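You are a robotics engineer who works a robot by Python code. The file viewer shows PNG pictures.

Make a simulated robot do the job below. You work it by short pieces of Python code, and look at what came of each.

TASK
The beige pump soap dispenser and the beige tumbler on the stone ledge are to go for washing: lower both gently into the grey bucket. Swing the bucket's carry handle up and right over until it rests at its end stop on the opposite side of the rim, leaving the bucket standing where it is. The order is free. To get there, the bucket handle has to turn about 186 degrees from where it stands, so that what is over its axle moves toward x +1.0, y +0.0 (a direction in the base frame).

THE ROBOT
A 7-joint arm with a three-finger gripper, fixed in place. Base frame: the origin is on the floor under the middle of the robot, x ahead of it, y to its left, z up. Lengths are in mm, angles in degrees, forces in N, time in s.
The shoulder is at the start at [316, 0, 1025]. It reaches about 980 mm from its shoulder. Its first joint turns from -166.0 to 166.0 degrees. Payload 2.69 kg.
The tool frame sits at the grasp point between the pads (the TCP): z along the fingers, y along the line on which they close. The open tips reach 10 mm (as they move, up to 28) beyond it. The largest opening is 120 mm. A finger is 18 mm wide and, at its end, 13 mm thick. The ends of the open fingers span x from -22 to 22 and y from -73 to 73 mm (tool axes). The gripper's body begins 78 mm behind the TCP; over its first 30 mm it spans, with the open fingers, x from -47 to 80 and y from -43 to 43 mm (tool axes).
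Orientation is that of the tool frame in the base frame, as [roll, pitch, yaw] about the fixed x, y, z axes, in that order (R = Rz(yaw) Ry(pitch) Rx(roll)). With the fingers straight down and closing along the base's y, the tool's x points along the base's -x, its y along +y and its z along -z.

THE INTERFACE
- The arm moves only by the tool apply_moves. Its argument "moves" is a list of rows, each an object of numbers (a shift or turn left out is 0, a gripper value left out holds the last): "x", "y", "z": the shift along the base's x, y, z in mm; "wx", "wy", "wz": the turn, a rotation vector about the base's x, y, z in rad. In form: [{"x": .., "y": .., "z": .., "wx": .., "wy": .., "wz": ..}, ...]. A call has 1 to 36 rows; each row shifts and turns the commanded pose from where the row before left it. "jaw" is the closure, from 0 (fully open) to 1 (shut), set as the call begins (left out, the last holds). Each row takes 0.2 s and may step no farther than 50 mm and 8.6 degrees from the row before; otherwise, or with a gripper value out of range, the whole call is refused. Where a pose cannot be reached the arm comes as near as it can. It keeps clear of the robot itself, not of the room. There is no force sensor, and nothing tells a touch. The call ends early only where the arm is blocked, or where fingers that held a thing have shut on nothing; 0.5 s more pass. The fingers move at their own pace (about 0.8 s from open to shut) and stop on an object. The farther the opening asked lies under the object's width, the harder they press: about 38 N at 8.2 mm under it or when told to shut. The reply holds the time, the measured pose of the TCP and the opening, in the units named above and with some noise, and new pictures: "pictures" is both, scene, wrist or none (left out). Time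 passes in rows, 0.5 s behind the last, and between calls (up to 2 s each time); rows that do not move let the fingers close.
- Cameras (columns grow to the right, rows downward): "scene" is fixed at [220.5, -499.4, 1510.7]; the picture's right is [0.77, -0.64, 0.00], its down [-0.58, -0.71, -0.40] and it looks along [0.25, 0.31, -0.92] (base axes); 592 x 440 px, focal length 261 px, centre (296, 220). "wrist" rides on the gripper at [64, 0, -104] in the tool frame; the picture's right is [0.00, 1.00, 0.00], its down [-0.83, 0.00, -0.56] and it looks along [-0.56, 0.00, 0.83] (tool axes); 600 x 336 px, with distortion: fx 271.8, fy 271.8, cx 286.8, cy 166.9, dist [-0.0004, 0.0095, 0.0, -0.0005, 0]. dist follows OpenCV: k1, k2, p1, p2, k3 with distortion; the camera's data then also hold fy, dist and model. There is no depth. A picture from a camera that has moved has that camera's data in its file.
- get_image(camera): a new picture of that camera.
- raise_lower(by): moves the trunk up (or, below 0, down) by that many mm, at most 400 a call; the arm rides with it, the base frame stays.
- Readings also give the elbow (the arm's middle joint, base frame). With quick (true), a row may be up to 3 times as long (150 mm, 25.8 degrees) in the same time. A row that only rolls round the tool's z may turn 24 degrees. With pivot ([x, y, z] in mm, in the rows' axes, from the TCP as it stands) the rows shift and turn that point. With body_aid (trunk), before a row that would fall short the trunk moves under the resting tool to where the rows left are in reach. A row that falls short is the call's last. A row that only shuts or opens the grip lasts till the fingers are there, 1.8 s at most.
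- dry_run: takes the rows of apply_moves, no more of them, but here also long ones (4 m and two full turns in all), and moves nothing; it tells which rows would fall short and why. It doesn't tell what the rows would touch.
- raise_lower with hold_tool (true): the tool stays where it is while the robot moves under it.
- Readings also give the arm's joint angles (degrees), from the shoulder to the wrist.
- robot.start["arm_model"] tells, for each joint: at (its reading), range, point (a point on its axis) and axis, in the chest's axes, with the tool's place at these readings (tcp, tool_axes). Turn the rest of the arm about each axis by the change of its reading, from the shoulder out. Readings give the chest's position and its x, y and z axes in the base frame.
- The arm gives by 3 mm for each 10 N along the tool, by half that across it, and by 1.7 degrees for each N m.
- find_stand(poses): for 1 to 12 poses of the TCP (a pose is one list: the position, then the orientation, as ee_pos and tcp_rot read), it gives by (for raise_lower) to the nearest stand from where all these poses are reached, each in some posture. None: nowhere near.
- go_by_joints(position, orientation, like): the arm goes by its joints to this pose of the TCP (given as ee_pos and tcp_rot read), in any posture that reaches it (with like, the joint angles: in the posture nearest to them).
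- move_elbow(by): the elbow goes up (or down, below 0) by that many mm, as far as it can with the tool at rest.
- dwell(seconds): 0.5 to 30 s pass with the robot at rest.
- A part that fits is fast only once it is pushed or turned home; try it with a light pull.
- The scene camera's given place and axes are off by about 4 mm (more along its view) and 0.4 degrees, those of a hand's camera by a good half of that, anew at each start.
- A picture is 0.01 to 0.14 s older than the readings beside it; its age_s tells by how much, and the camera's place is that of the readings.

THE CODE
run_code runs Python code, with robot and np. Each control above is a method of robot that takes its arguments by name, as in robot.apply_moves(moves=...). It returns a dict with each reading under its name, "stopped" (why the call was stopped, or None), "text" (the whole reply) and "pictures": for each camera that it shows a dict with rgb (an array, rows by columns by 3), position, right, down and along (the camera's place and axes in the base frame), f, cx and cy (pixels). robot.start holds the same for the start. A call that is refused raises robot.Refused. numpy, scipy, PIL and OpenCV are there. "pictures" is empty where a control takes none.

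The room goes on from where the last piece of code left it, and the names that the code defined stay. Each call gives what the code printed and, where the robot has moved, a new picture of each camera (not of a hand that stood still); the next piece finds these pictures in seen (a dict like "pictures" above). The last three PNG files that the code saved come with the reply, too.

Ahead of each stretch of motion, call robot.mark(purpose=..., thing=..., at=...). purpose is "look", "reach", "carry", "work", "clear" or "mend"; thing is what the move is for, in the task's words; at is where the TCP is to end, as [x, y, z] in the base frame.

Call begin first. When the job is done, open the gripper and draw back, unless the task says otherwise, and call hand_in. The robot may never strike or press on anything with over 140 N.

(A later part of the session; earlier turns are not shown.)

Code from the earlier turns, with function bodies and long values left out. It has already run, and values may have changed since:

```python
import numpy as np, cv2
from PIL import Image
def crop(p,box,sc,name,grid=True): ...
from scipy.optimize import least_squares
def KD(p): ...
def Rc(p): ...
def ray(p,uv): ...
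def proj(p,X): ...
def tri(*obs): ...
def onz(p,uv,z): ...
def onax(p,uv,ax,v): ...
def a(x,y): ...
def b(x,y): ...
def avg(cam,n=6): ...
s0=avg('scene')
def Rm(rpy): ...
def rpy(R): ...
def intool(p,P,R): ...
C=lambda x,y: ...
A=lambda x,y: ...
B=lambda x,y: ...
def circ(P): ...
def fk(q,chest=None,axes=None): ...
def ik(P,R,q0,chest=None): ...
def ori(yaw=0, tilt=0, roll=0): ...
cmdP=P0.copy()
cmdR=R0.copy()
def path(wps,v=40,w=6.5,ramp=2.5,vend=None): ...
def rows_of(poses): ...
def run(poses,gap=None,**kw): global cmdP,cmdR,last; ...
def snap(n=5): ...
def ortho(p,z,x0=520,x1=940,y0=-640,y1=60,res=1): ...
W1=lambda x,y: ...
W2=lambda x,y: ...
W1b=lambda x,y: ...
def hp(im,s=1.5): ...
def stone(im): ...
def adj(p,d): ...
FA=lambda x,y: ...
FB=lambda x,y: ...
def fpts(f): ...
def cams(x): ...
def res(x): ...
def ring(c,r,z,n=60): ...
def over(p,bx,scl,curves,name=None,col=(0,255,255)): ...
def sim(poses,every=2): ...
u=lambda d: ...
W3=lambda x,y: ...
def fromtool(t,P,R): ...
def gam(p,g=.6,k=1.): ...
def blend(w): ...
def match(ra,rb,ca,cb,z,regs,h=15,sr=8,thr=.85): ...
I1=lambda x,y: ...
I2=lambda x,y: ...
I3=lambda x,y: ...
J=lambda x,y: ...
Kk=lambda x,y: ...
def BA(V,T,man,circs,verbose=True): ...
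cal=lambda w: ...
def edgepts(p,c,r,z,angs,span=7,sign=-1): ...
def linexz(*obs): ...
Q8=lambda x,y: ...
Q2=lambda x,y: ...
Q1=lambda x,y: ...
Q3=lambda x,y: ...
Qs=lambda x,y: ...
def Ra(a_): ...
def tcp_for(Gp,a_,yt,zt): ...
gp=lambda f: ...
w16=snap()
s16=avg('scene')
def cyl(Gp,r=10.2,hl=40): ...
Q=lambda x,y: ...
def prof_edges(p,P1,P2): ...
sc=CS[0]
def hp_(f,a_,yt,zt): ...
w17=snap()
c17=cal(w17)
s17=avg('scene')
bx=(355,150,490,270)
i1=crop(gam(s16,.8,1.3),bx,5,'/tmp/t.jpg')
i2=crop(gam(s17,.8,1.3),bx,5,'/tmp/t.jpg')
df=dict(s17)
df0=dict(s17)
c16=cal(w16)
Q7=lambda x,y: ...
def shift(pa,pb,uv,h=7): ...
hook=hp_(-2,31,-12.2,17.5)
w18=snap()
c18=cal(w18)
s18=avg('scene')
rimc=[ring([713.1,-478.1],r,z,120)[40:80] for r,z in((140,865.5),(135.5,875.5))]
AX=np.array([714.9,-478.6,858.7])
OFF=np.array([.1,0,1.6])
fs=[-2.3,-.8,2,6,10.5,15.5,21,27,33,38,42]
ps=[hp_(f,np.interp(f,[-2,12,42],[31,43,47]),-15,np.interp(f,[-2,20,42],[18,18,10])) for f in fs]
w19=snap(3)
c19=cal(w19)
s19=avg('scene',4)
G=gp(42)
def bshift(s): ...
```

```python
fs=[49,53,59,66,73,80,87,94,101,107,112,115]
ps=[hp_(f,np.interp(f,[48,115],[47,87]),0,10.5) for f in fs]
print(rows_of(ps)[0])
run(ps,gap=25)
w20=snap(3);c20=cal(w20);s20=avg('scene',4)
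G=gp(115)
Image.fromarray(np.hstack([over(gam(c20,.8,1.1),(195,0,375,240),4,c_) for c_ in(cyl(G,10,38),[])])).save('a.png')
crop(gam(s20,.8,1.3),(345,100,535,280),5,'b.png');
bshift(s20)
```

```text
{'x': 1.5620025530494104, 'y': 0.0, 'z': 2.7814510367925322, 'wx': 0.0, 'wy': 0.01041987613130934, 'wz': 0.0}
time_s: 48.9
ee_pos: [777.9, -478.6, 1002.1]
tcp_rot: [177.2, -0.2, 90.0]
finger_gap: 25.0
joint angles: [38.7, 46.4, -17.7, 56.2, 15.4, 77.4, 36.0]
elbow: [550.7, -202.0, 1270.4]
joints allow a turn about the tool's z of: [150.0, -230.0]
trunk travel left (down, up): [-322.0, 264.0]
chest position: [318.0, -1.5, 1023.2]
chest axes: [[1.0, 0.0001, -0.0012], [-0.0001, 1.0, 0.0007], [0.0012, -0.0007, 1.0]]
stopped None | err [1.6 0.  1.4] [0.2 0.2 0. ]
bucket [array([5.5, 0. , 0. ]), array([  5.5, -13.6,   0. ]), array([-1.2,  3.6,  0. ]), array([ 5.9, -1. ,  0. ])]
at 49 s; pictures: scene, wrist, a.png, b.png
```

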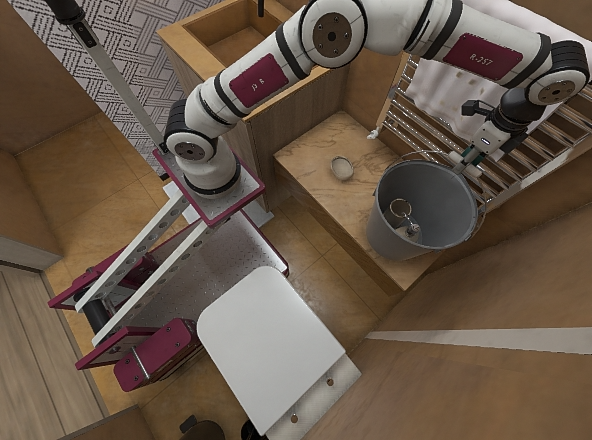

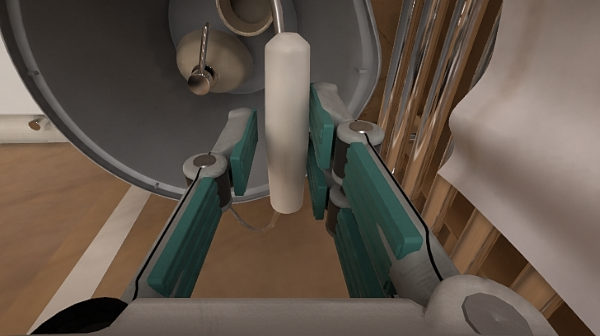

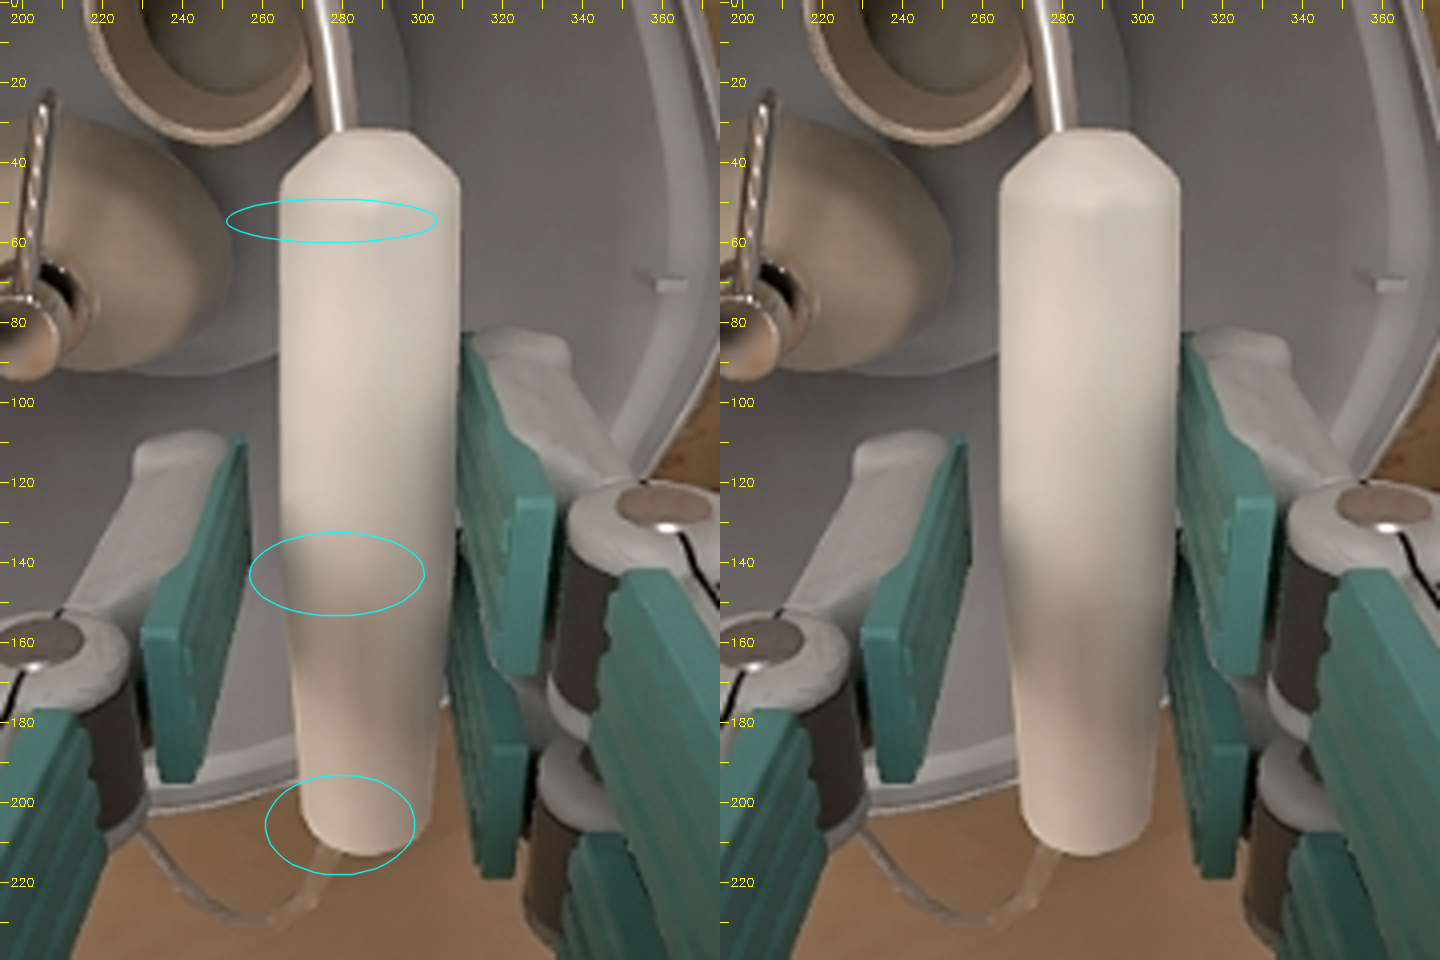

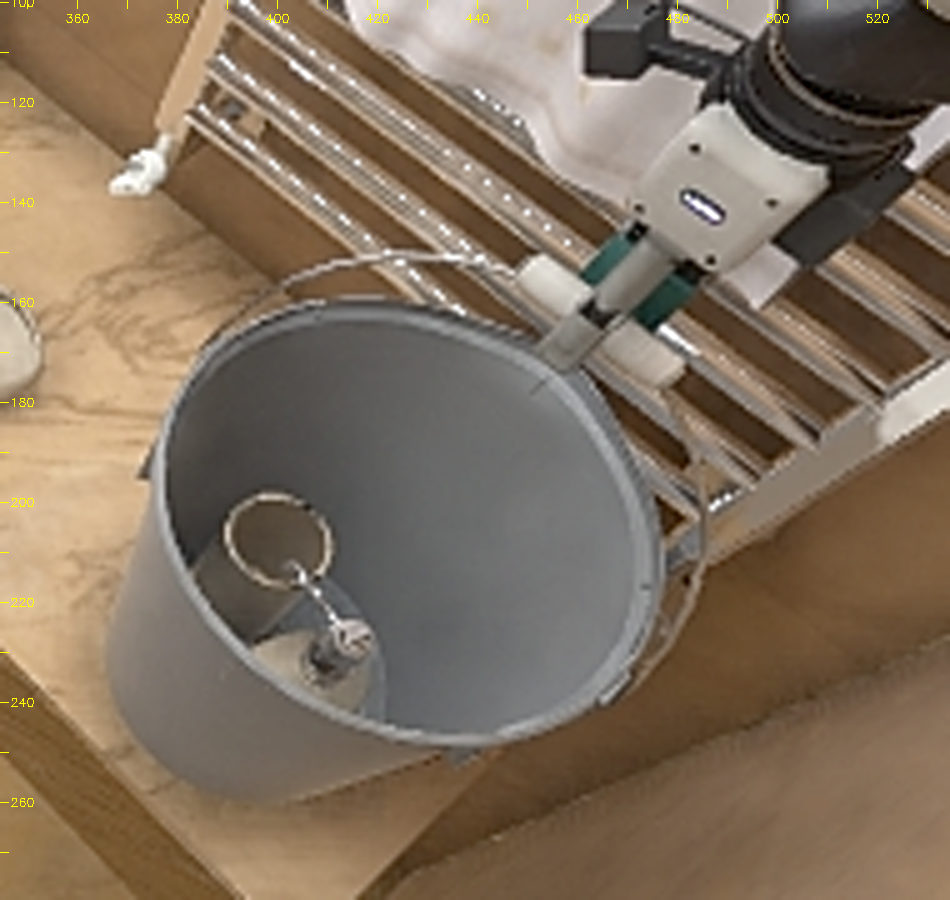

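```python
# grip outline: top of near end, bottom of far end, left/right at near shoulder, left/right at middle
def outline(c,Gp,m):
    hl,hs,re,rs,rm=m;t=np.linspace(0,2*np.pi,200)
    rg=lambda y,r:proj(c,np.c_[Gp[0]+r*np.cos(t),np.full(200,Gp[1]+y),Gp[2]+r*np.sin(t)])
    ne,ns,mi,fs_,fe=rg(hl,re),rg(hs,rs),rg(0,rm),rg(-hs,rs),rg(-hl,re)
    return np.array([ne[:,1].min(),max(fe[:,1].max(),fs_[:,1].max()),ns[:,0].min(),ns[:,0].max(),mi[:,0].min(),mi[:,0].max()])
def ob6(F,top,bot,l1,r1,l2,r2): return np.array([F(0,top)[1],F(0,bot)[1],F(l1,0)[0],F(r1,0)[0],F(l2,0)[0],F(r2,0)[0]])
GO=[(cal(w16),ob6(Q,71,648,916,1048,923,1054)),(cal(w17),ob6(Q7,96,763,932,1091,941,1098)),(cal(w18),ob6(Q7,112,806,880,1052,901,1064)),(cal(w19),ob6(Q7,133,862,820,1001,850,1028)),(cal(w20),ob6(Q7,128,855,1000,1181,1001,1175))]
def f_(x): return np.concatenate([(outline(c,x[5+3*i:8+3*i],x[:5])-o)/.4 for i,(c,o) in enumerate(GO)]+[(x[5:8]-[562.7,-478.4,853.5])/.8,(x[9::3]-x[6]+.3)/.5,[(x[2]-4)/.3]])
x0=np.r_[45,40,4,8.6,10,562.7,-478.4,853.5,566,-478.4,853,568,-478.4,853,gp(42),gp(115)]
so=least_squares(f_,x0);GM=so.x[:5];GG=so.x[5:].reshape(-1,3);print(so.cost,GM);print(GG)
print('radii',np.linalg.norm((GG-AX)[2:,[0,2]],axis=1),'angles',np.degrees(np.arctan2((GG-AX)[:,2],-(GG-AX)[:,0])))
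print('in tool',w20['R'].T@(GG[-1]-w20['P']))
Qt=lambda x,y:(345+x/5-.5,100+y/5-.5)
print('scene',onax(sc,Qt(600,321),1,-478.6),linexz((sc,Qt(600,321)),(c20,Q7(1088,560))))
print('spout',tri((c20,Q7(1388,284)),(c19,Q7(1408,190))),[onz(c20,(380.5,62),z) for z in(866,871,875)])
print('towel',tri((c20,(437.5,172.5)),(sc,(496,161))),[onz(c20,q,952) for q in[(448,122),(478,82),(498,10)]])
```

```text
8.7505501119927 [43.5 35.7  3.9  8.8 10. ]
[[ 563.4 -476.6  853.4]
 [ 569.2 -477.1  851.4]
 [ 570.2 -477.4  852.8]
 [ 607.5 -477.3  957.8]
 [ 780.7 -477.   990.4]]
radii [144.8 146.2 147.2] angles [ -2.   -2.9  -2.3  42.7 116.6]
in tool [ 1.6  2.3 11.8]
scene [ 821.4 -478.6  948.9] [780.9 987. ]
spout (array([ 853.3, -479.5,  860.8]), [array([ 0.1, -0.4]), array([0. , 0.3])]) [array([ 866.8, -471.7,  866. ]), array([ 864.8, -470.6,  871. ]), array([ 863.3, -469.7,  875. ])]
towel (array([ 888.6, -526.8,  951.9]), [array([0.2, 0.2]), array([-0.1,  0. ])]) [array([ 882.8, -488.4,  952. ]), array([ 891.9, -464. ,  952. ]), array([ 887.4, -428.7,  952. ])]
at 49 s; pictures: none, as the robot has not moved
```

```python
AX=np.array([715.8,-478.6,858.8]);RH=146.5;OFF=np.array([1.3,0,1.4])
run([(cmdP,cmdR)],gap=18.3)
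w21=snap(2)
fs=[117.5,121,126,132,138,144,149.5,154,157]
fa=lambda f:np.interp(f,[115.5,168.5],[87,69]);fz=lambda f:np.interp(f,[115.5,168.5],[10.8,20])
ps=[hp_(f,fa(f),0,fz(f)) for f in fs]
print(hp_(115.4,87,0,10.8)[0]-cmdP)
run(ps)
w22=snap(3);c22=cal(w22);s22=avg('scene',4)
G=gp(157)
Image.fromarray(np.hstack([over(gam(cal(w21),.8,1.1),(195,0,375,240),4,[]),over(gam(c22,.8,1.1),(195,0,375,240),4,[])])).save('a.png')
print('expected outline',outline(c22,G+[0,1.5,0],GM))
crop(gam(s22,.8,1.3),(345,100,535,280),5,'b.png');
bshift(s22)
```

```text
time_s: 49.4
ee_pos: [778.3, -478.3, 1002.1]
tcp_rot: [177.2, -0.2, 90.0]
finger_gap: 20.2
joint angles: [38.7, 46.4, -17.7, 56.2, 15.4, 77.5, 36.0]
elbow: [550.7, -202.0, 1270.4]
joints allow a turn about the tool's z of: [150.0, -230.0]
trunk travel left (down, up): [-322.0, 264.0]
chest position: [318.0, -1.5, 1023.2]
chest axes: [[1.0, 0.0001, -0.0012], [-0.0001, 1.0, 0.0007], [0.0012, -0.0007, 1.0]]
stopped None | err [2.  0.3 1.4] [0.2 0.2 0. ]
[ 0.4  0.  -0.2]
time_s: 51.8
ee_pos: [844.4, -479.4, 933.2]
tcp_rot: [163.0, -0.2, 90.0]
finger_gap: 20.2
joint angles: [40.7, 50.1, -11.4, 61.3, 24.7, 59.5, 32.1]
elbow: [556.4, -217.4, 1248.4]
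joints allow a turn about the tool's z of: [150.0, -240.0]
trunk travel left (down, up): [-322.0, 264.0]
chest position: [318.0, -1.7, 1023.2]
chest axes: [[1.0, 0.0, -0.0012], [0.0, 1.0, 0.0009], [0.0012, -0.0009, 1.0]]
stopped None | err [ 0.3 -0.8  1.3] [0.2 0.1 0. ]
expected outline [ 26.  203.6 261.1 304.5 262.  304. ]
bucket [array([  0.9, -14.8,   0. ]), array([  60. , -369.6,    0. ]), array([-1.6,  4.5,  0. ]), array([ 6.5, -0.8,  0. ])]
at 52 s; pictures: scene, wrist, a.png, b.png
```

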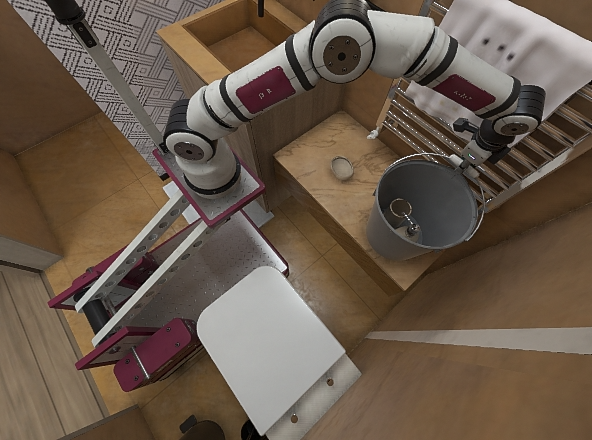

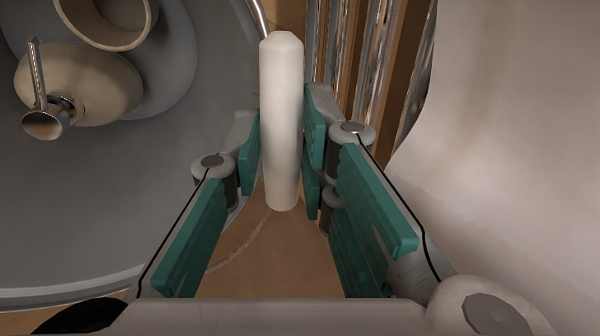

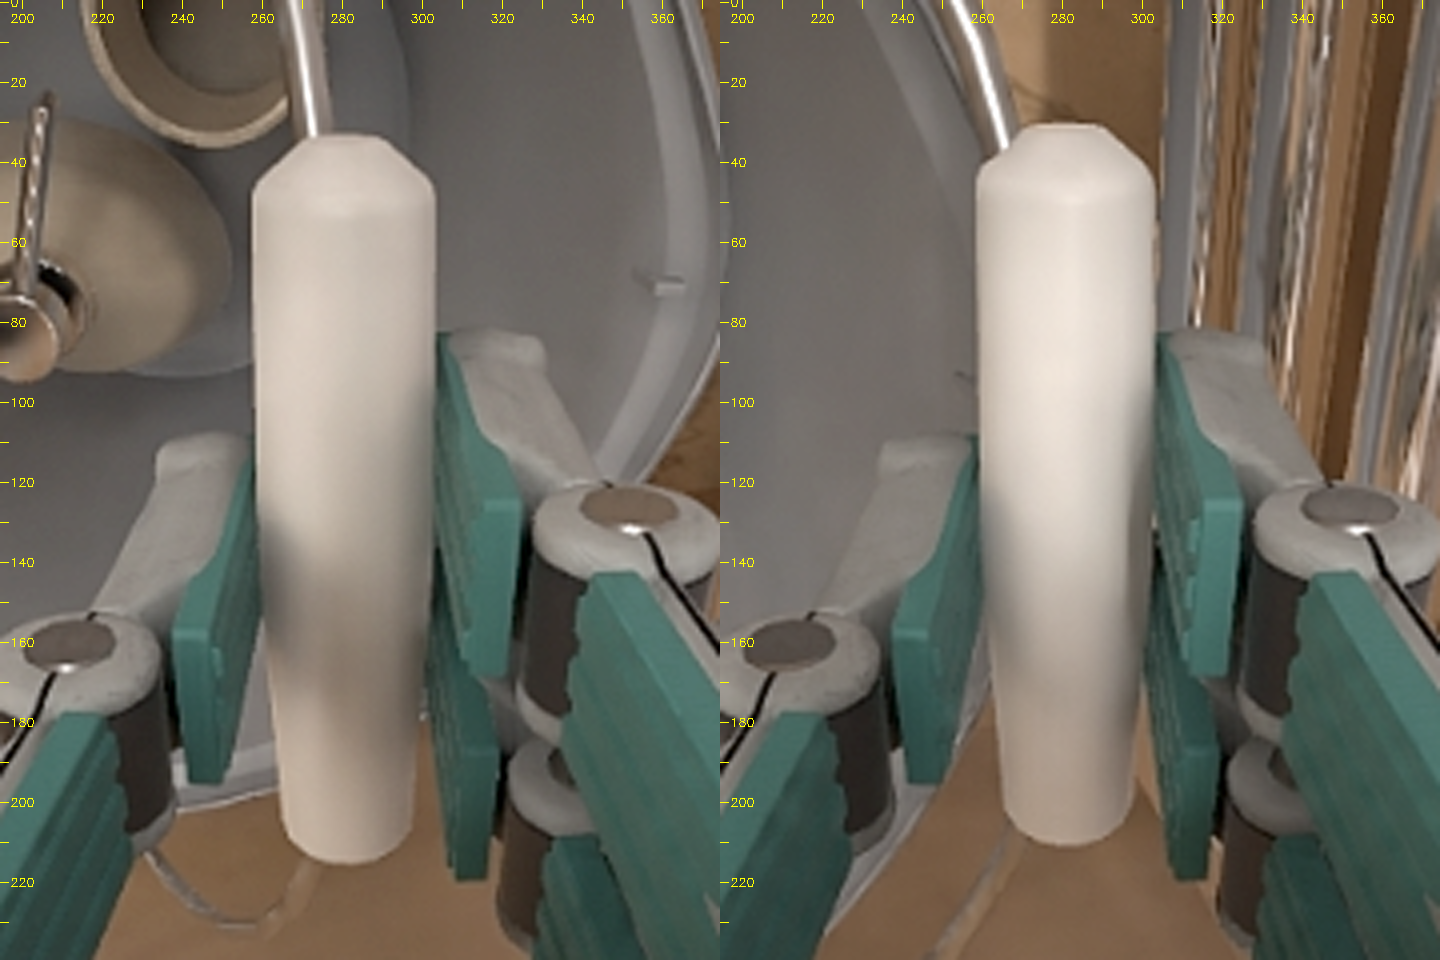

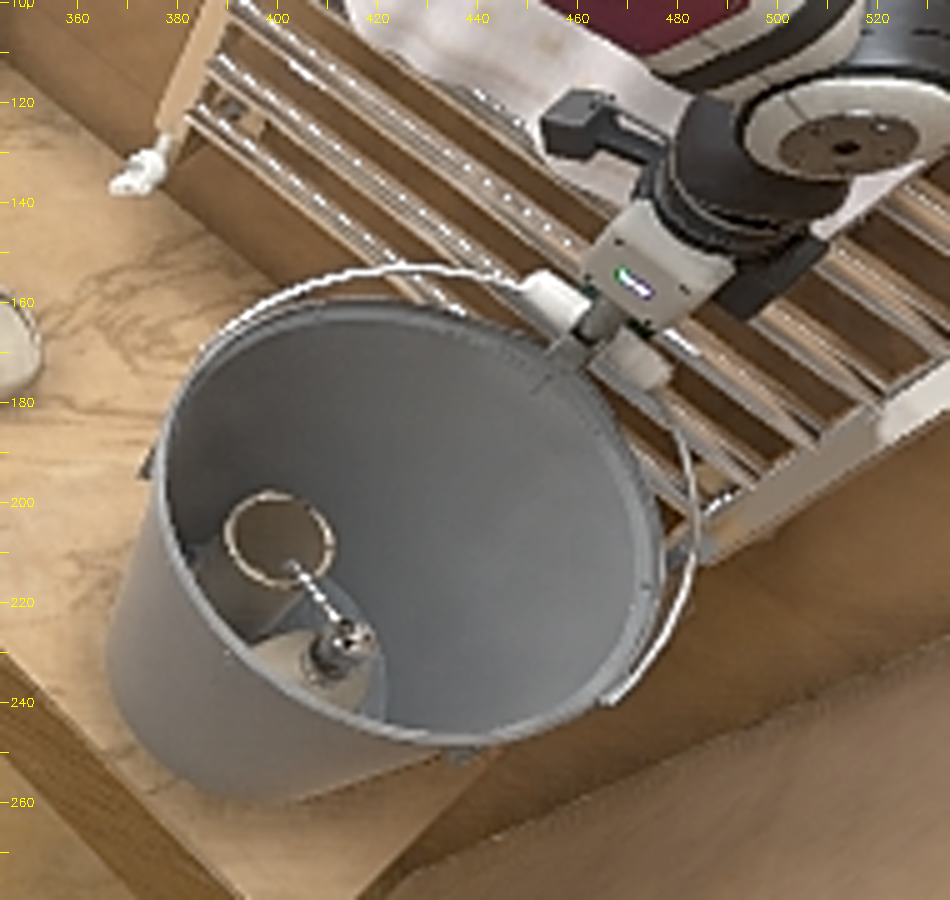

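```python
o22=ob6(Q7,124,846,976,1155,980,1154)
g=least_squares(lambda x:outline(c22,x,GM)-o22,gp(156)).x;gt=w22['R'].T@(g-w22['P']);print(g,gt)
OFF=np.array([.6,0,1.3]);zt=float(gt[2])
ps=[hp_(f,a_,0,zt) for f,a_ in((157,72.5),(160,71.5),(163,70.5),(165,70),(165.8,70))]
p,R=ps[-1];print('tips',p+OFF+R@[0,-10,28],p+OFF+R@[0,-23,26],p+OFF+R@[0,28,27])
assert (p+OFF+R@[0,-10,28])[2]>877
run(ps)
w23=snap(2)
robot.mark(purpose='clear',thing="bucket's carry handle",at=[700.,-450.,1060.])
run([(cmdP,cmdR)],gap=26)
w24=snap(3);s24=avg('scene',4)
Image.fromarray(np.hstack([over(gam(cal(w),.8,1.1),(195,0,375,240),4,[]) for w in(w23,w24)])).save('a.png')
crop(gam(s24,.8,1.3),(345,100,535,280),5,'b.png');
```

```text
[ 848.5 -478.1  920.5] [ 1.2  0.2 13.4]
tips [ 853.4 -478.6  877.6] [ 840.5 -478.6  875. ] [ 888.8 -478.6  891.5]
time_s: 53.2
ee_pos: [851.1, -478.1, 909.6]
tcp_rot: [160.2, -0.2, 89.8]
finger_gap: 20.3
joint angles: [41.6, 51.1, -9.5, 64.0, 27.0, 54.2, 29.6]
elbow: [557.8, -220.1, 1240.9]
joints allow a turn about the tool's z of: [160.0, -240.0]
trunk travel left (down, up): [-322.0, 264.0]
chest position: [317.8, -1.5, 1023.3]
chest axes: [[1.0, 0.0, -0.0009], [0.0, 1.0, 0.0006], [0.0009, -0.0006, 1.0]]
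stopped None | err [-1.6  0.5  3.6] [ 0.2  0.2 -0.2]
time_s: 53.8
ee_pos: [853.3, -479.2, 906.5]
tcp_rot: [160.3, -0.1, 89.8]
finger_gap: 25.9
joint angles: [41.6, 51.2, -9.5, 64.0, 27.0, 54.2, 29.6]
elbow: [558.0, -223.5, 1241.5]
joints allow a turn about the tool's z of: [160.0, -240.0]
trunk travel left (down, up): [-322.0, 264.0]
chest position: [318.1, -1.6, 1023.2]
chest axes: [[1.0, 0.0, -0.0012], [0.0, 1.0, 0.0008], [0.0012, -0.0008, 1.0]]
stopped None | err [ 0.6 -0.6  0.5] [ 0.1  0.3 -0.2]
at 54 s; pictures: scene, wrist, a.png, b.png
```

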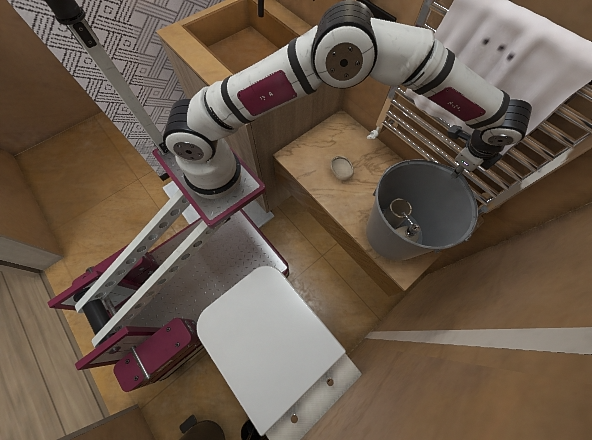

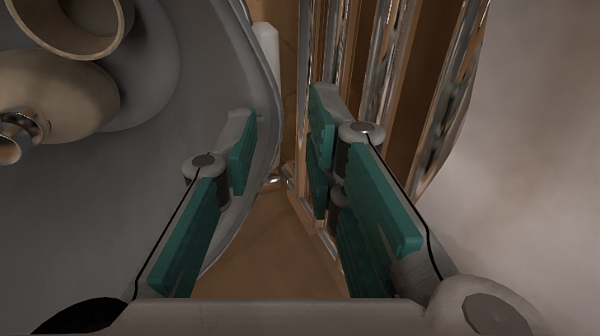

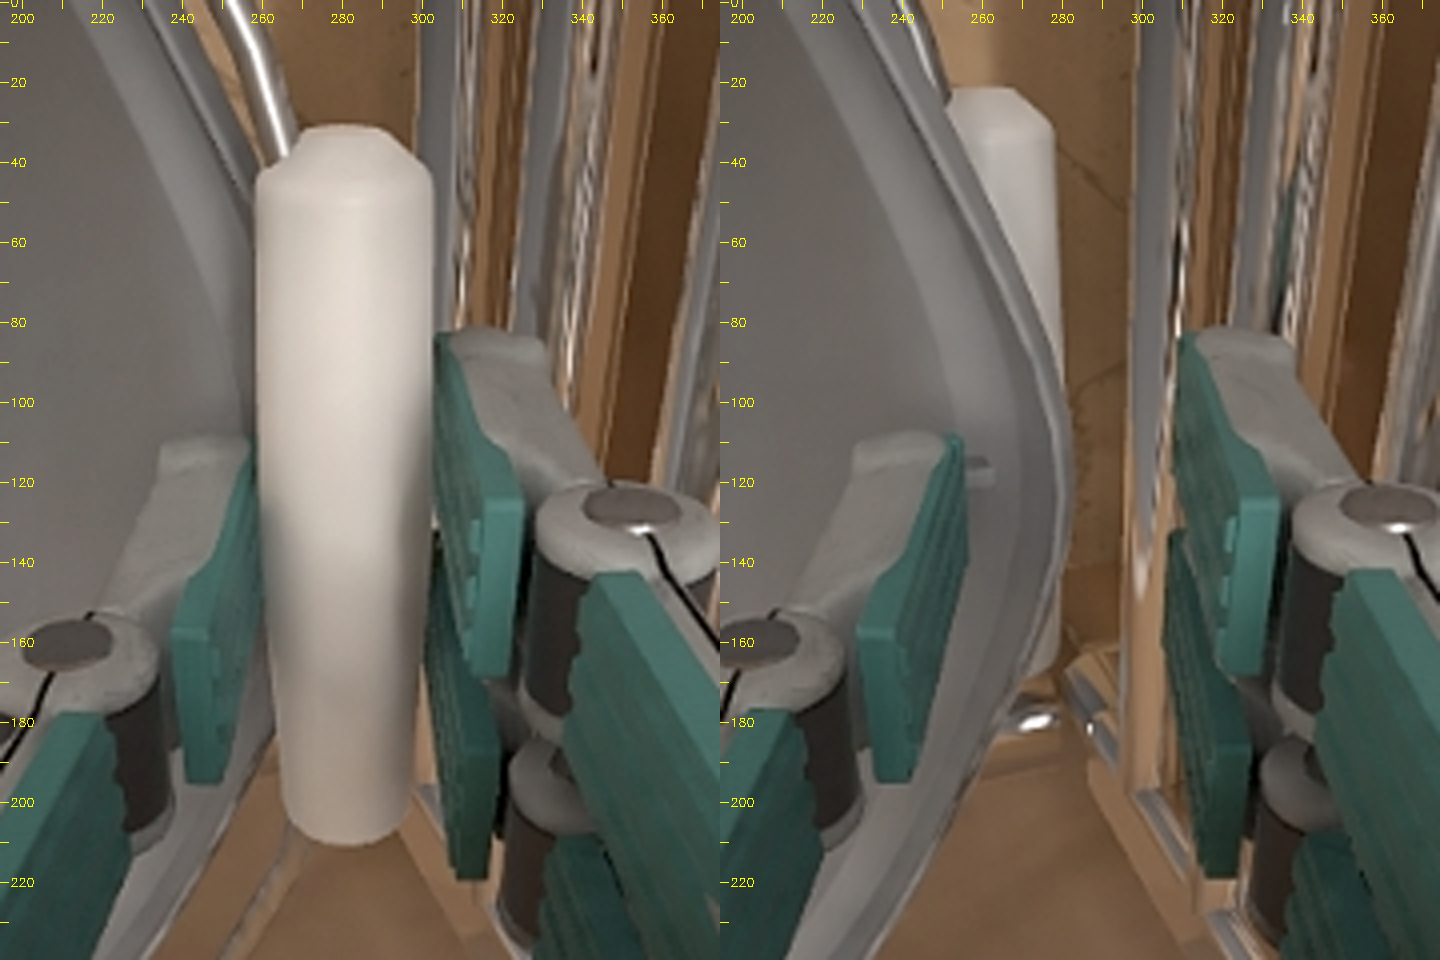

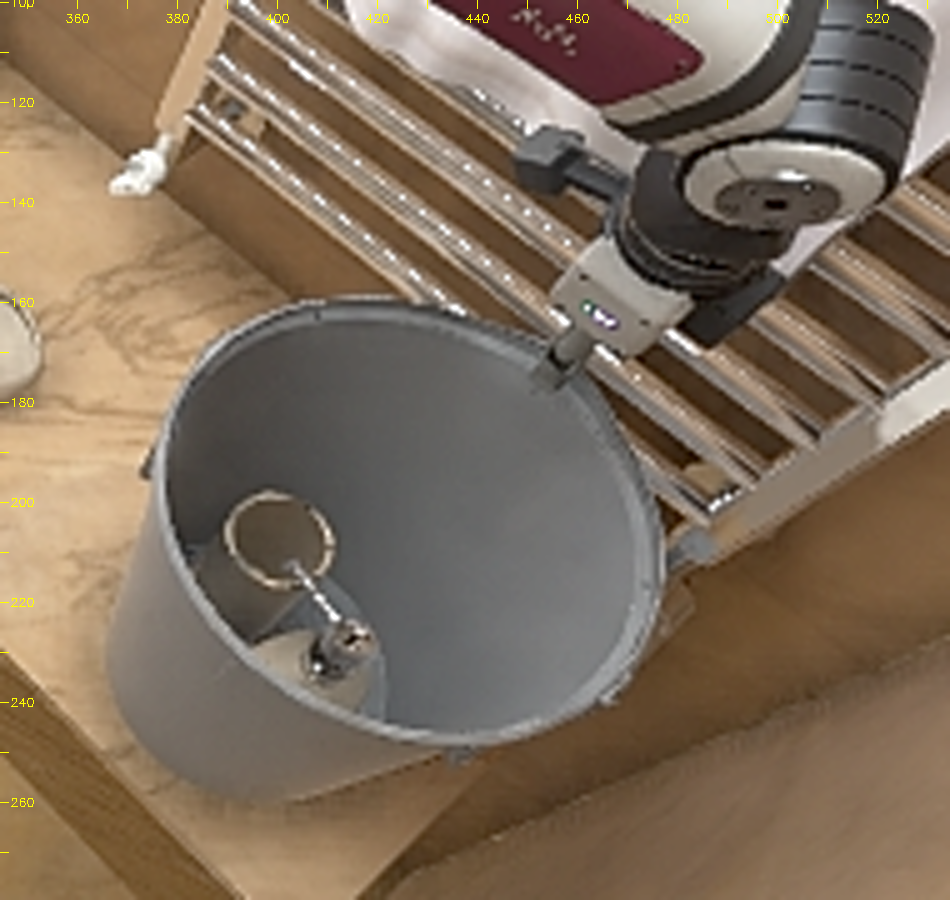

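```python
c24=cal(w24);o24=ob6(Q7,87,676,0,1055,0,0)
g=least_squares(lambda x:(outline(c24,x,GM)-o24)[[0,1,3]],gp(182)).x
ang=np.degrees(np.arctan2(g[2]-AX[2],-(g[0]-AX[0])))%360;print('grip',g,'angle',ang,'turned',ang+2.3)
assert ang>180
run(path([((828,-478.6,938),Ra(69)),((765,-468,990),Ra(70))],v=32,ramp=2))
run(path([((640,-410,1075),Ra(80))],v=40,ramp=2),gap=120)
w25=snap(3);s25=avg('scene',5);c25=cal(w25)
bx=(310,100,500,280)
Image.fromarray(np.hstack([crop(gam(s,.8,1.3),bx,4,'/tmp/t.jpg') for s in(s0,s25)])).save('a.png')
crop(gam(c25,.8,1.2),(160,0,560,260),3,'b.png');
bshift(s25)
```

```text
grip [ 862.2 -478.3  850.2] angle 183.3733612594253 turned 185.67336125942532
time_s: 55.5
ee_pos: [765.9, -467.6, 991.5]
tcp_rot: [160.0, -0.1, 90.0]
finger_gap: 25.9
joint angles: [45.7, 36.2, -9.9, 77.9, 26.4, 56.7, 24.0]
elbow: [493.3, -192.4, 1320.5]
joints allow a turn about the tool's z of: [160.0, -250.0]
trunk travel left (down, up): [-322.0, 264.0]
chest position: [318.0, -1.5, 1023.2]
chest axes: [[1.0, 0.0, -0.0011], [0.0, 1.0, 0.0007], [0.0011, -0.0007, 1.0]]
stopped None | err [0.9 0.4 1.5] [ 0.1 -0.  -0. ]
time_s: 57.1
ee_pos: [638.9, -410.1, 1077.2]
tcp_rot: [169.7, 0.1, 89.8]
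finger_gap: 120.3
joint angles: [43.1, 18.0, -16.0, 91.7, 14.8, 66.1, 26.5]
elbow: [423.6, -114.0, 1386.3]
joints allow a turn about the tool's z of: [180.0, -210.0]
trunk travel left (down, up): [-322.0, 264.0]
chest position: [317.8, -1.3, 1023.3]
chest axes: [[1.0, 0.0, -0.0009], [0.0, 1.0, 0.0004], [0.0009, -0.0004, 1.0]]
stopped None | err [-1.1 -0.1  2.2] [-0.1 -0.3 -0.2]
bucket [array([7.5, 0. , 0. ]), array([ 7. , -0.6,  0. ]), array([-0.9,  3.7,  0. ]), array([ 6.7, -0.8,  0. ])]
at 57 s; pictures: scene, wrist, a.png, b.png
```

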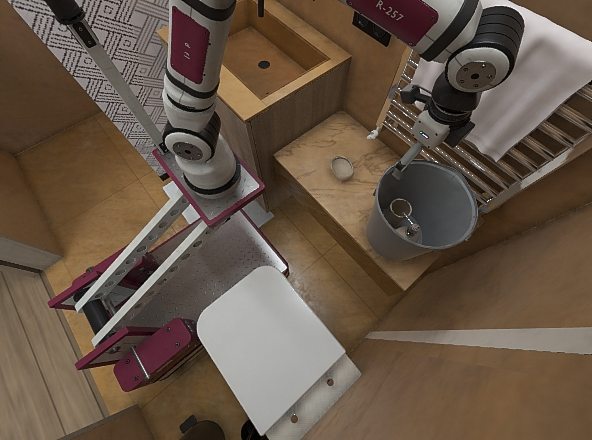

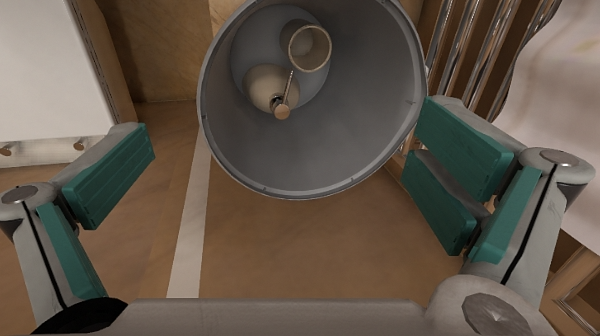

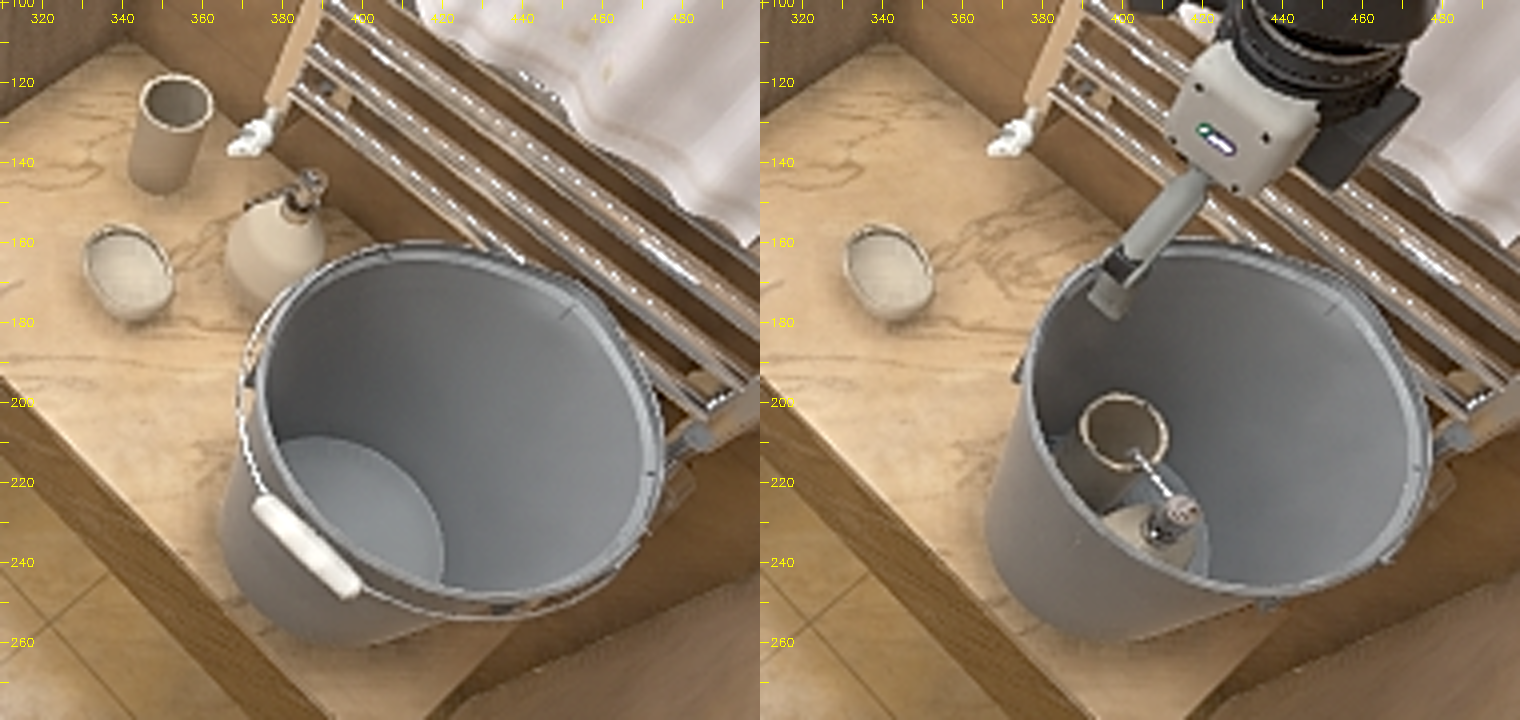

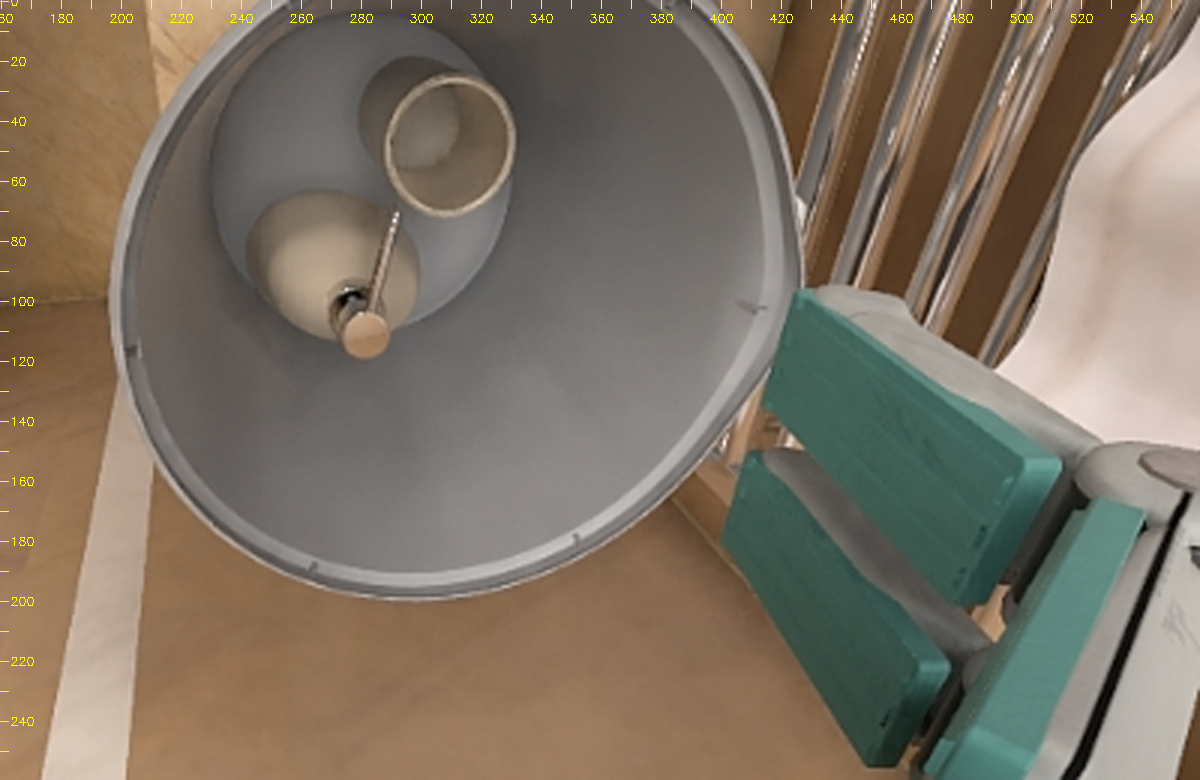

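Request:
hand_in()

```text
Handed in.
```

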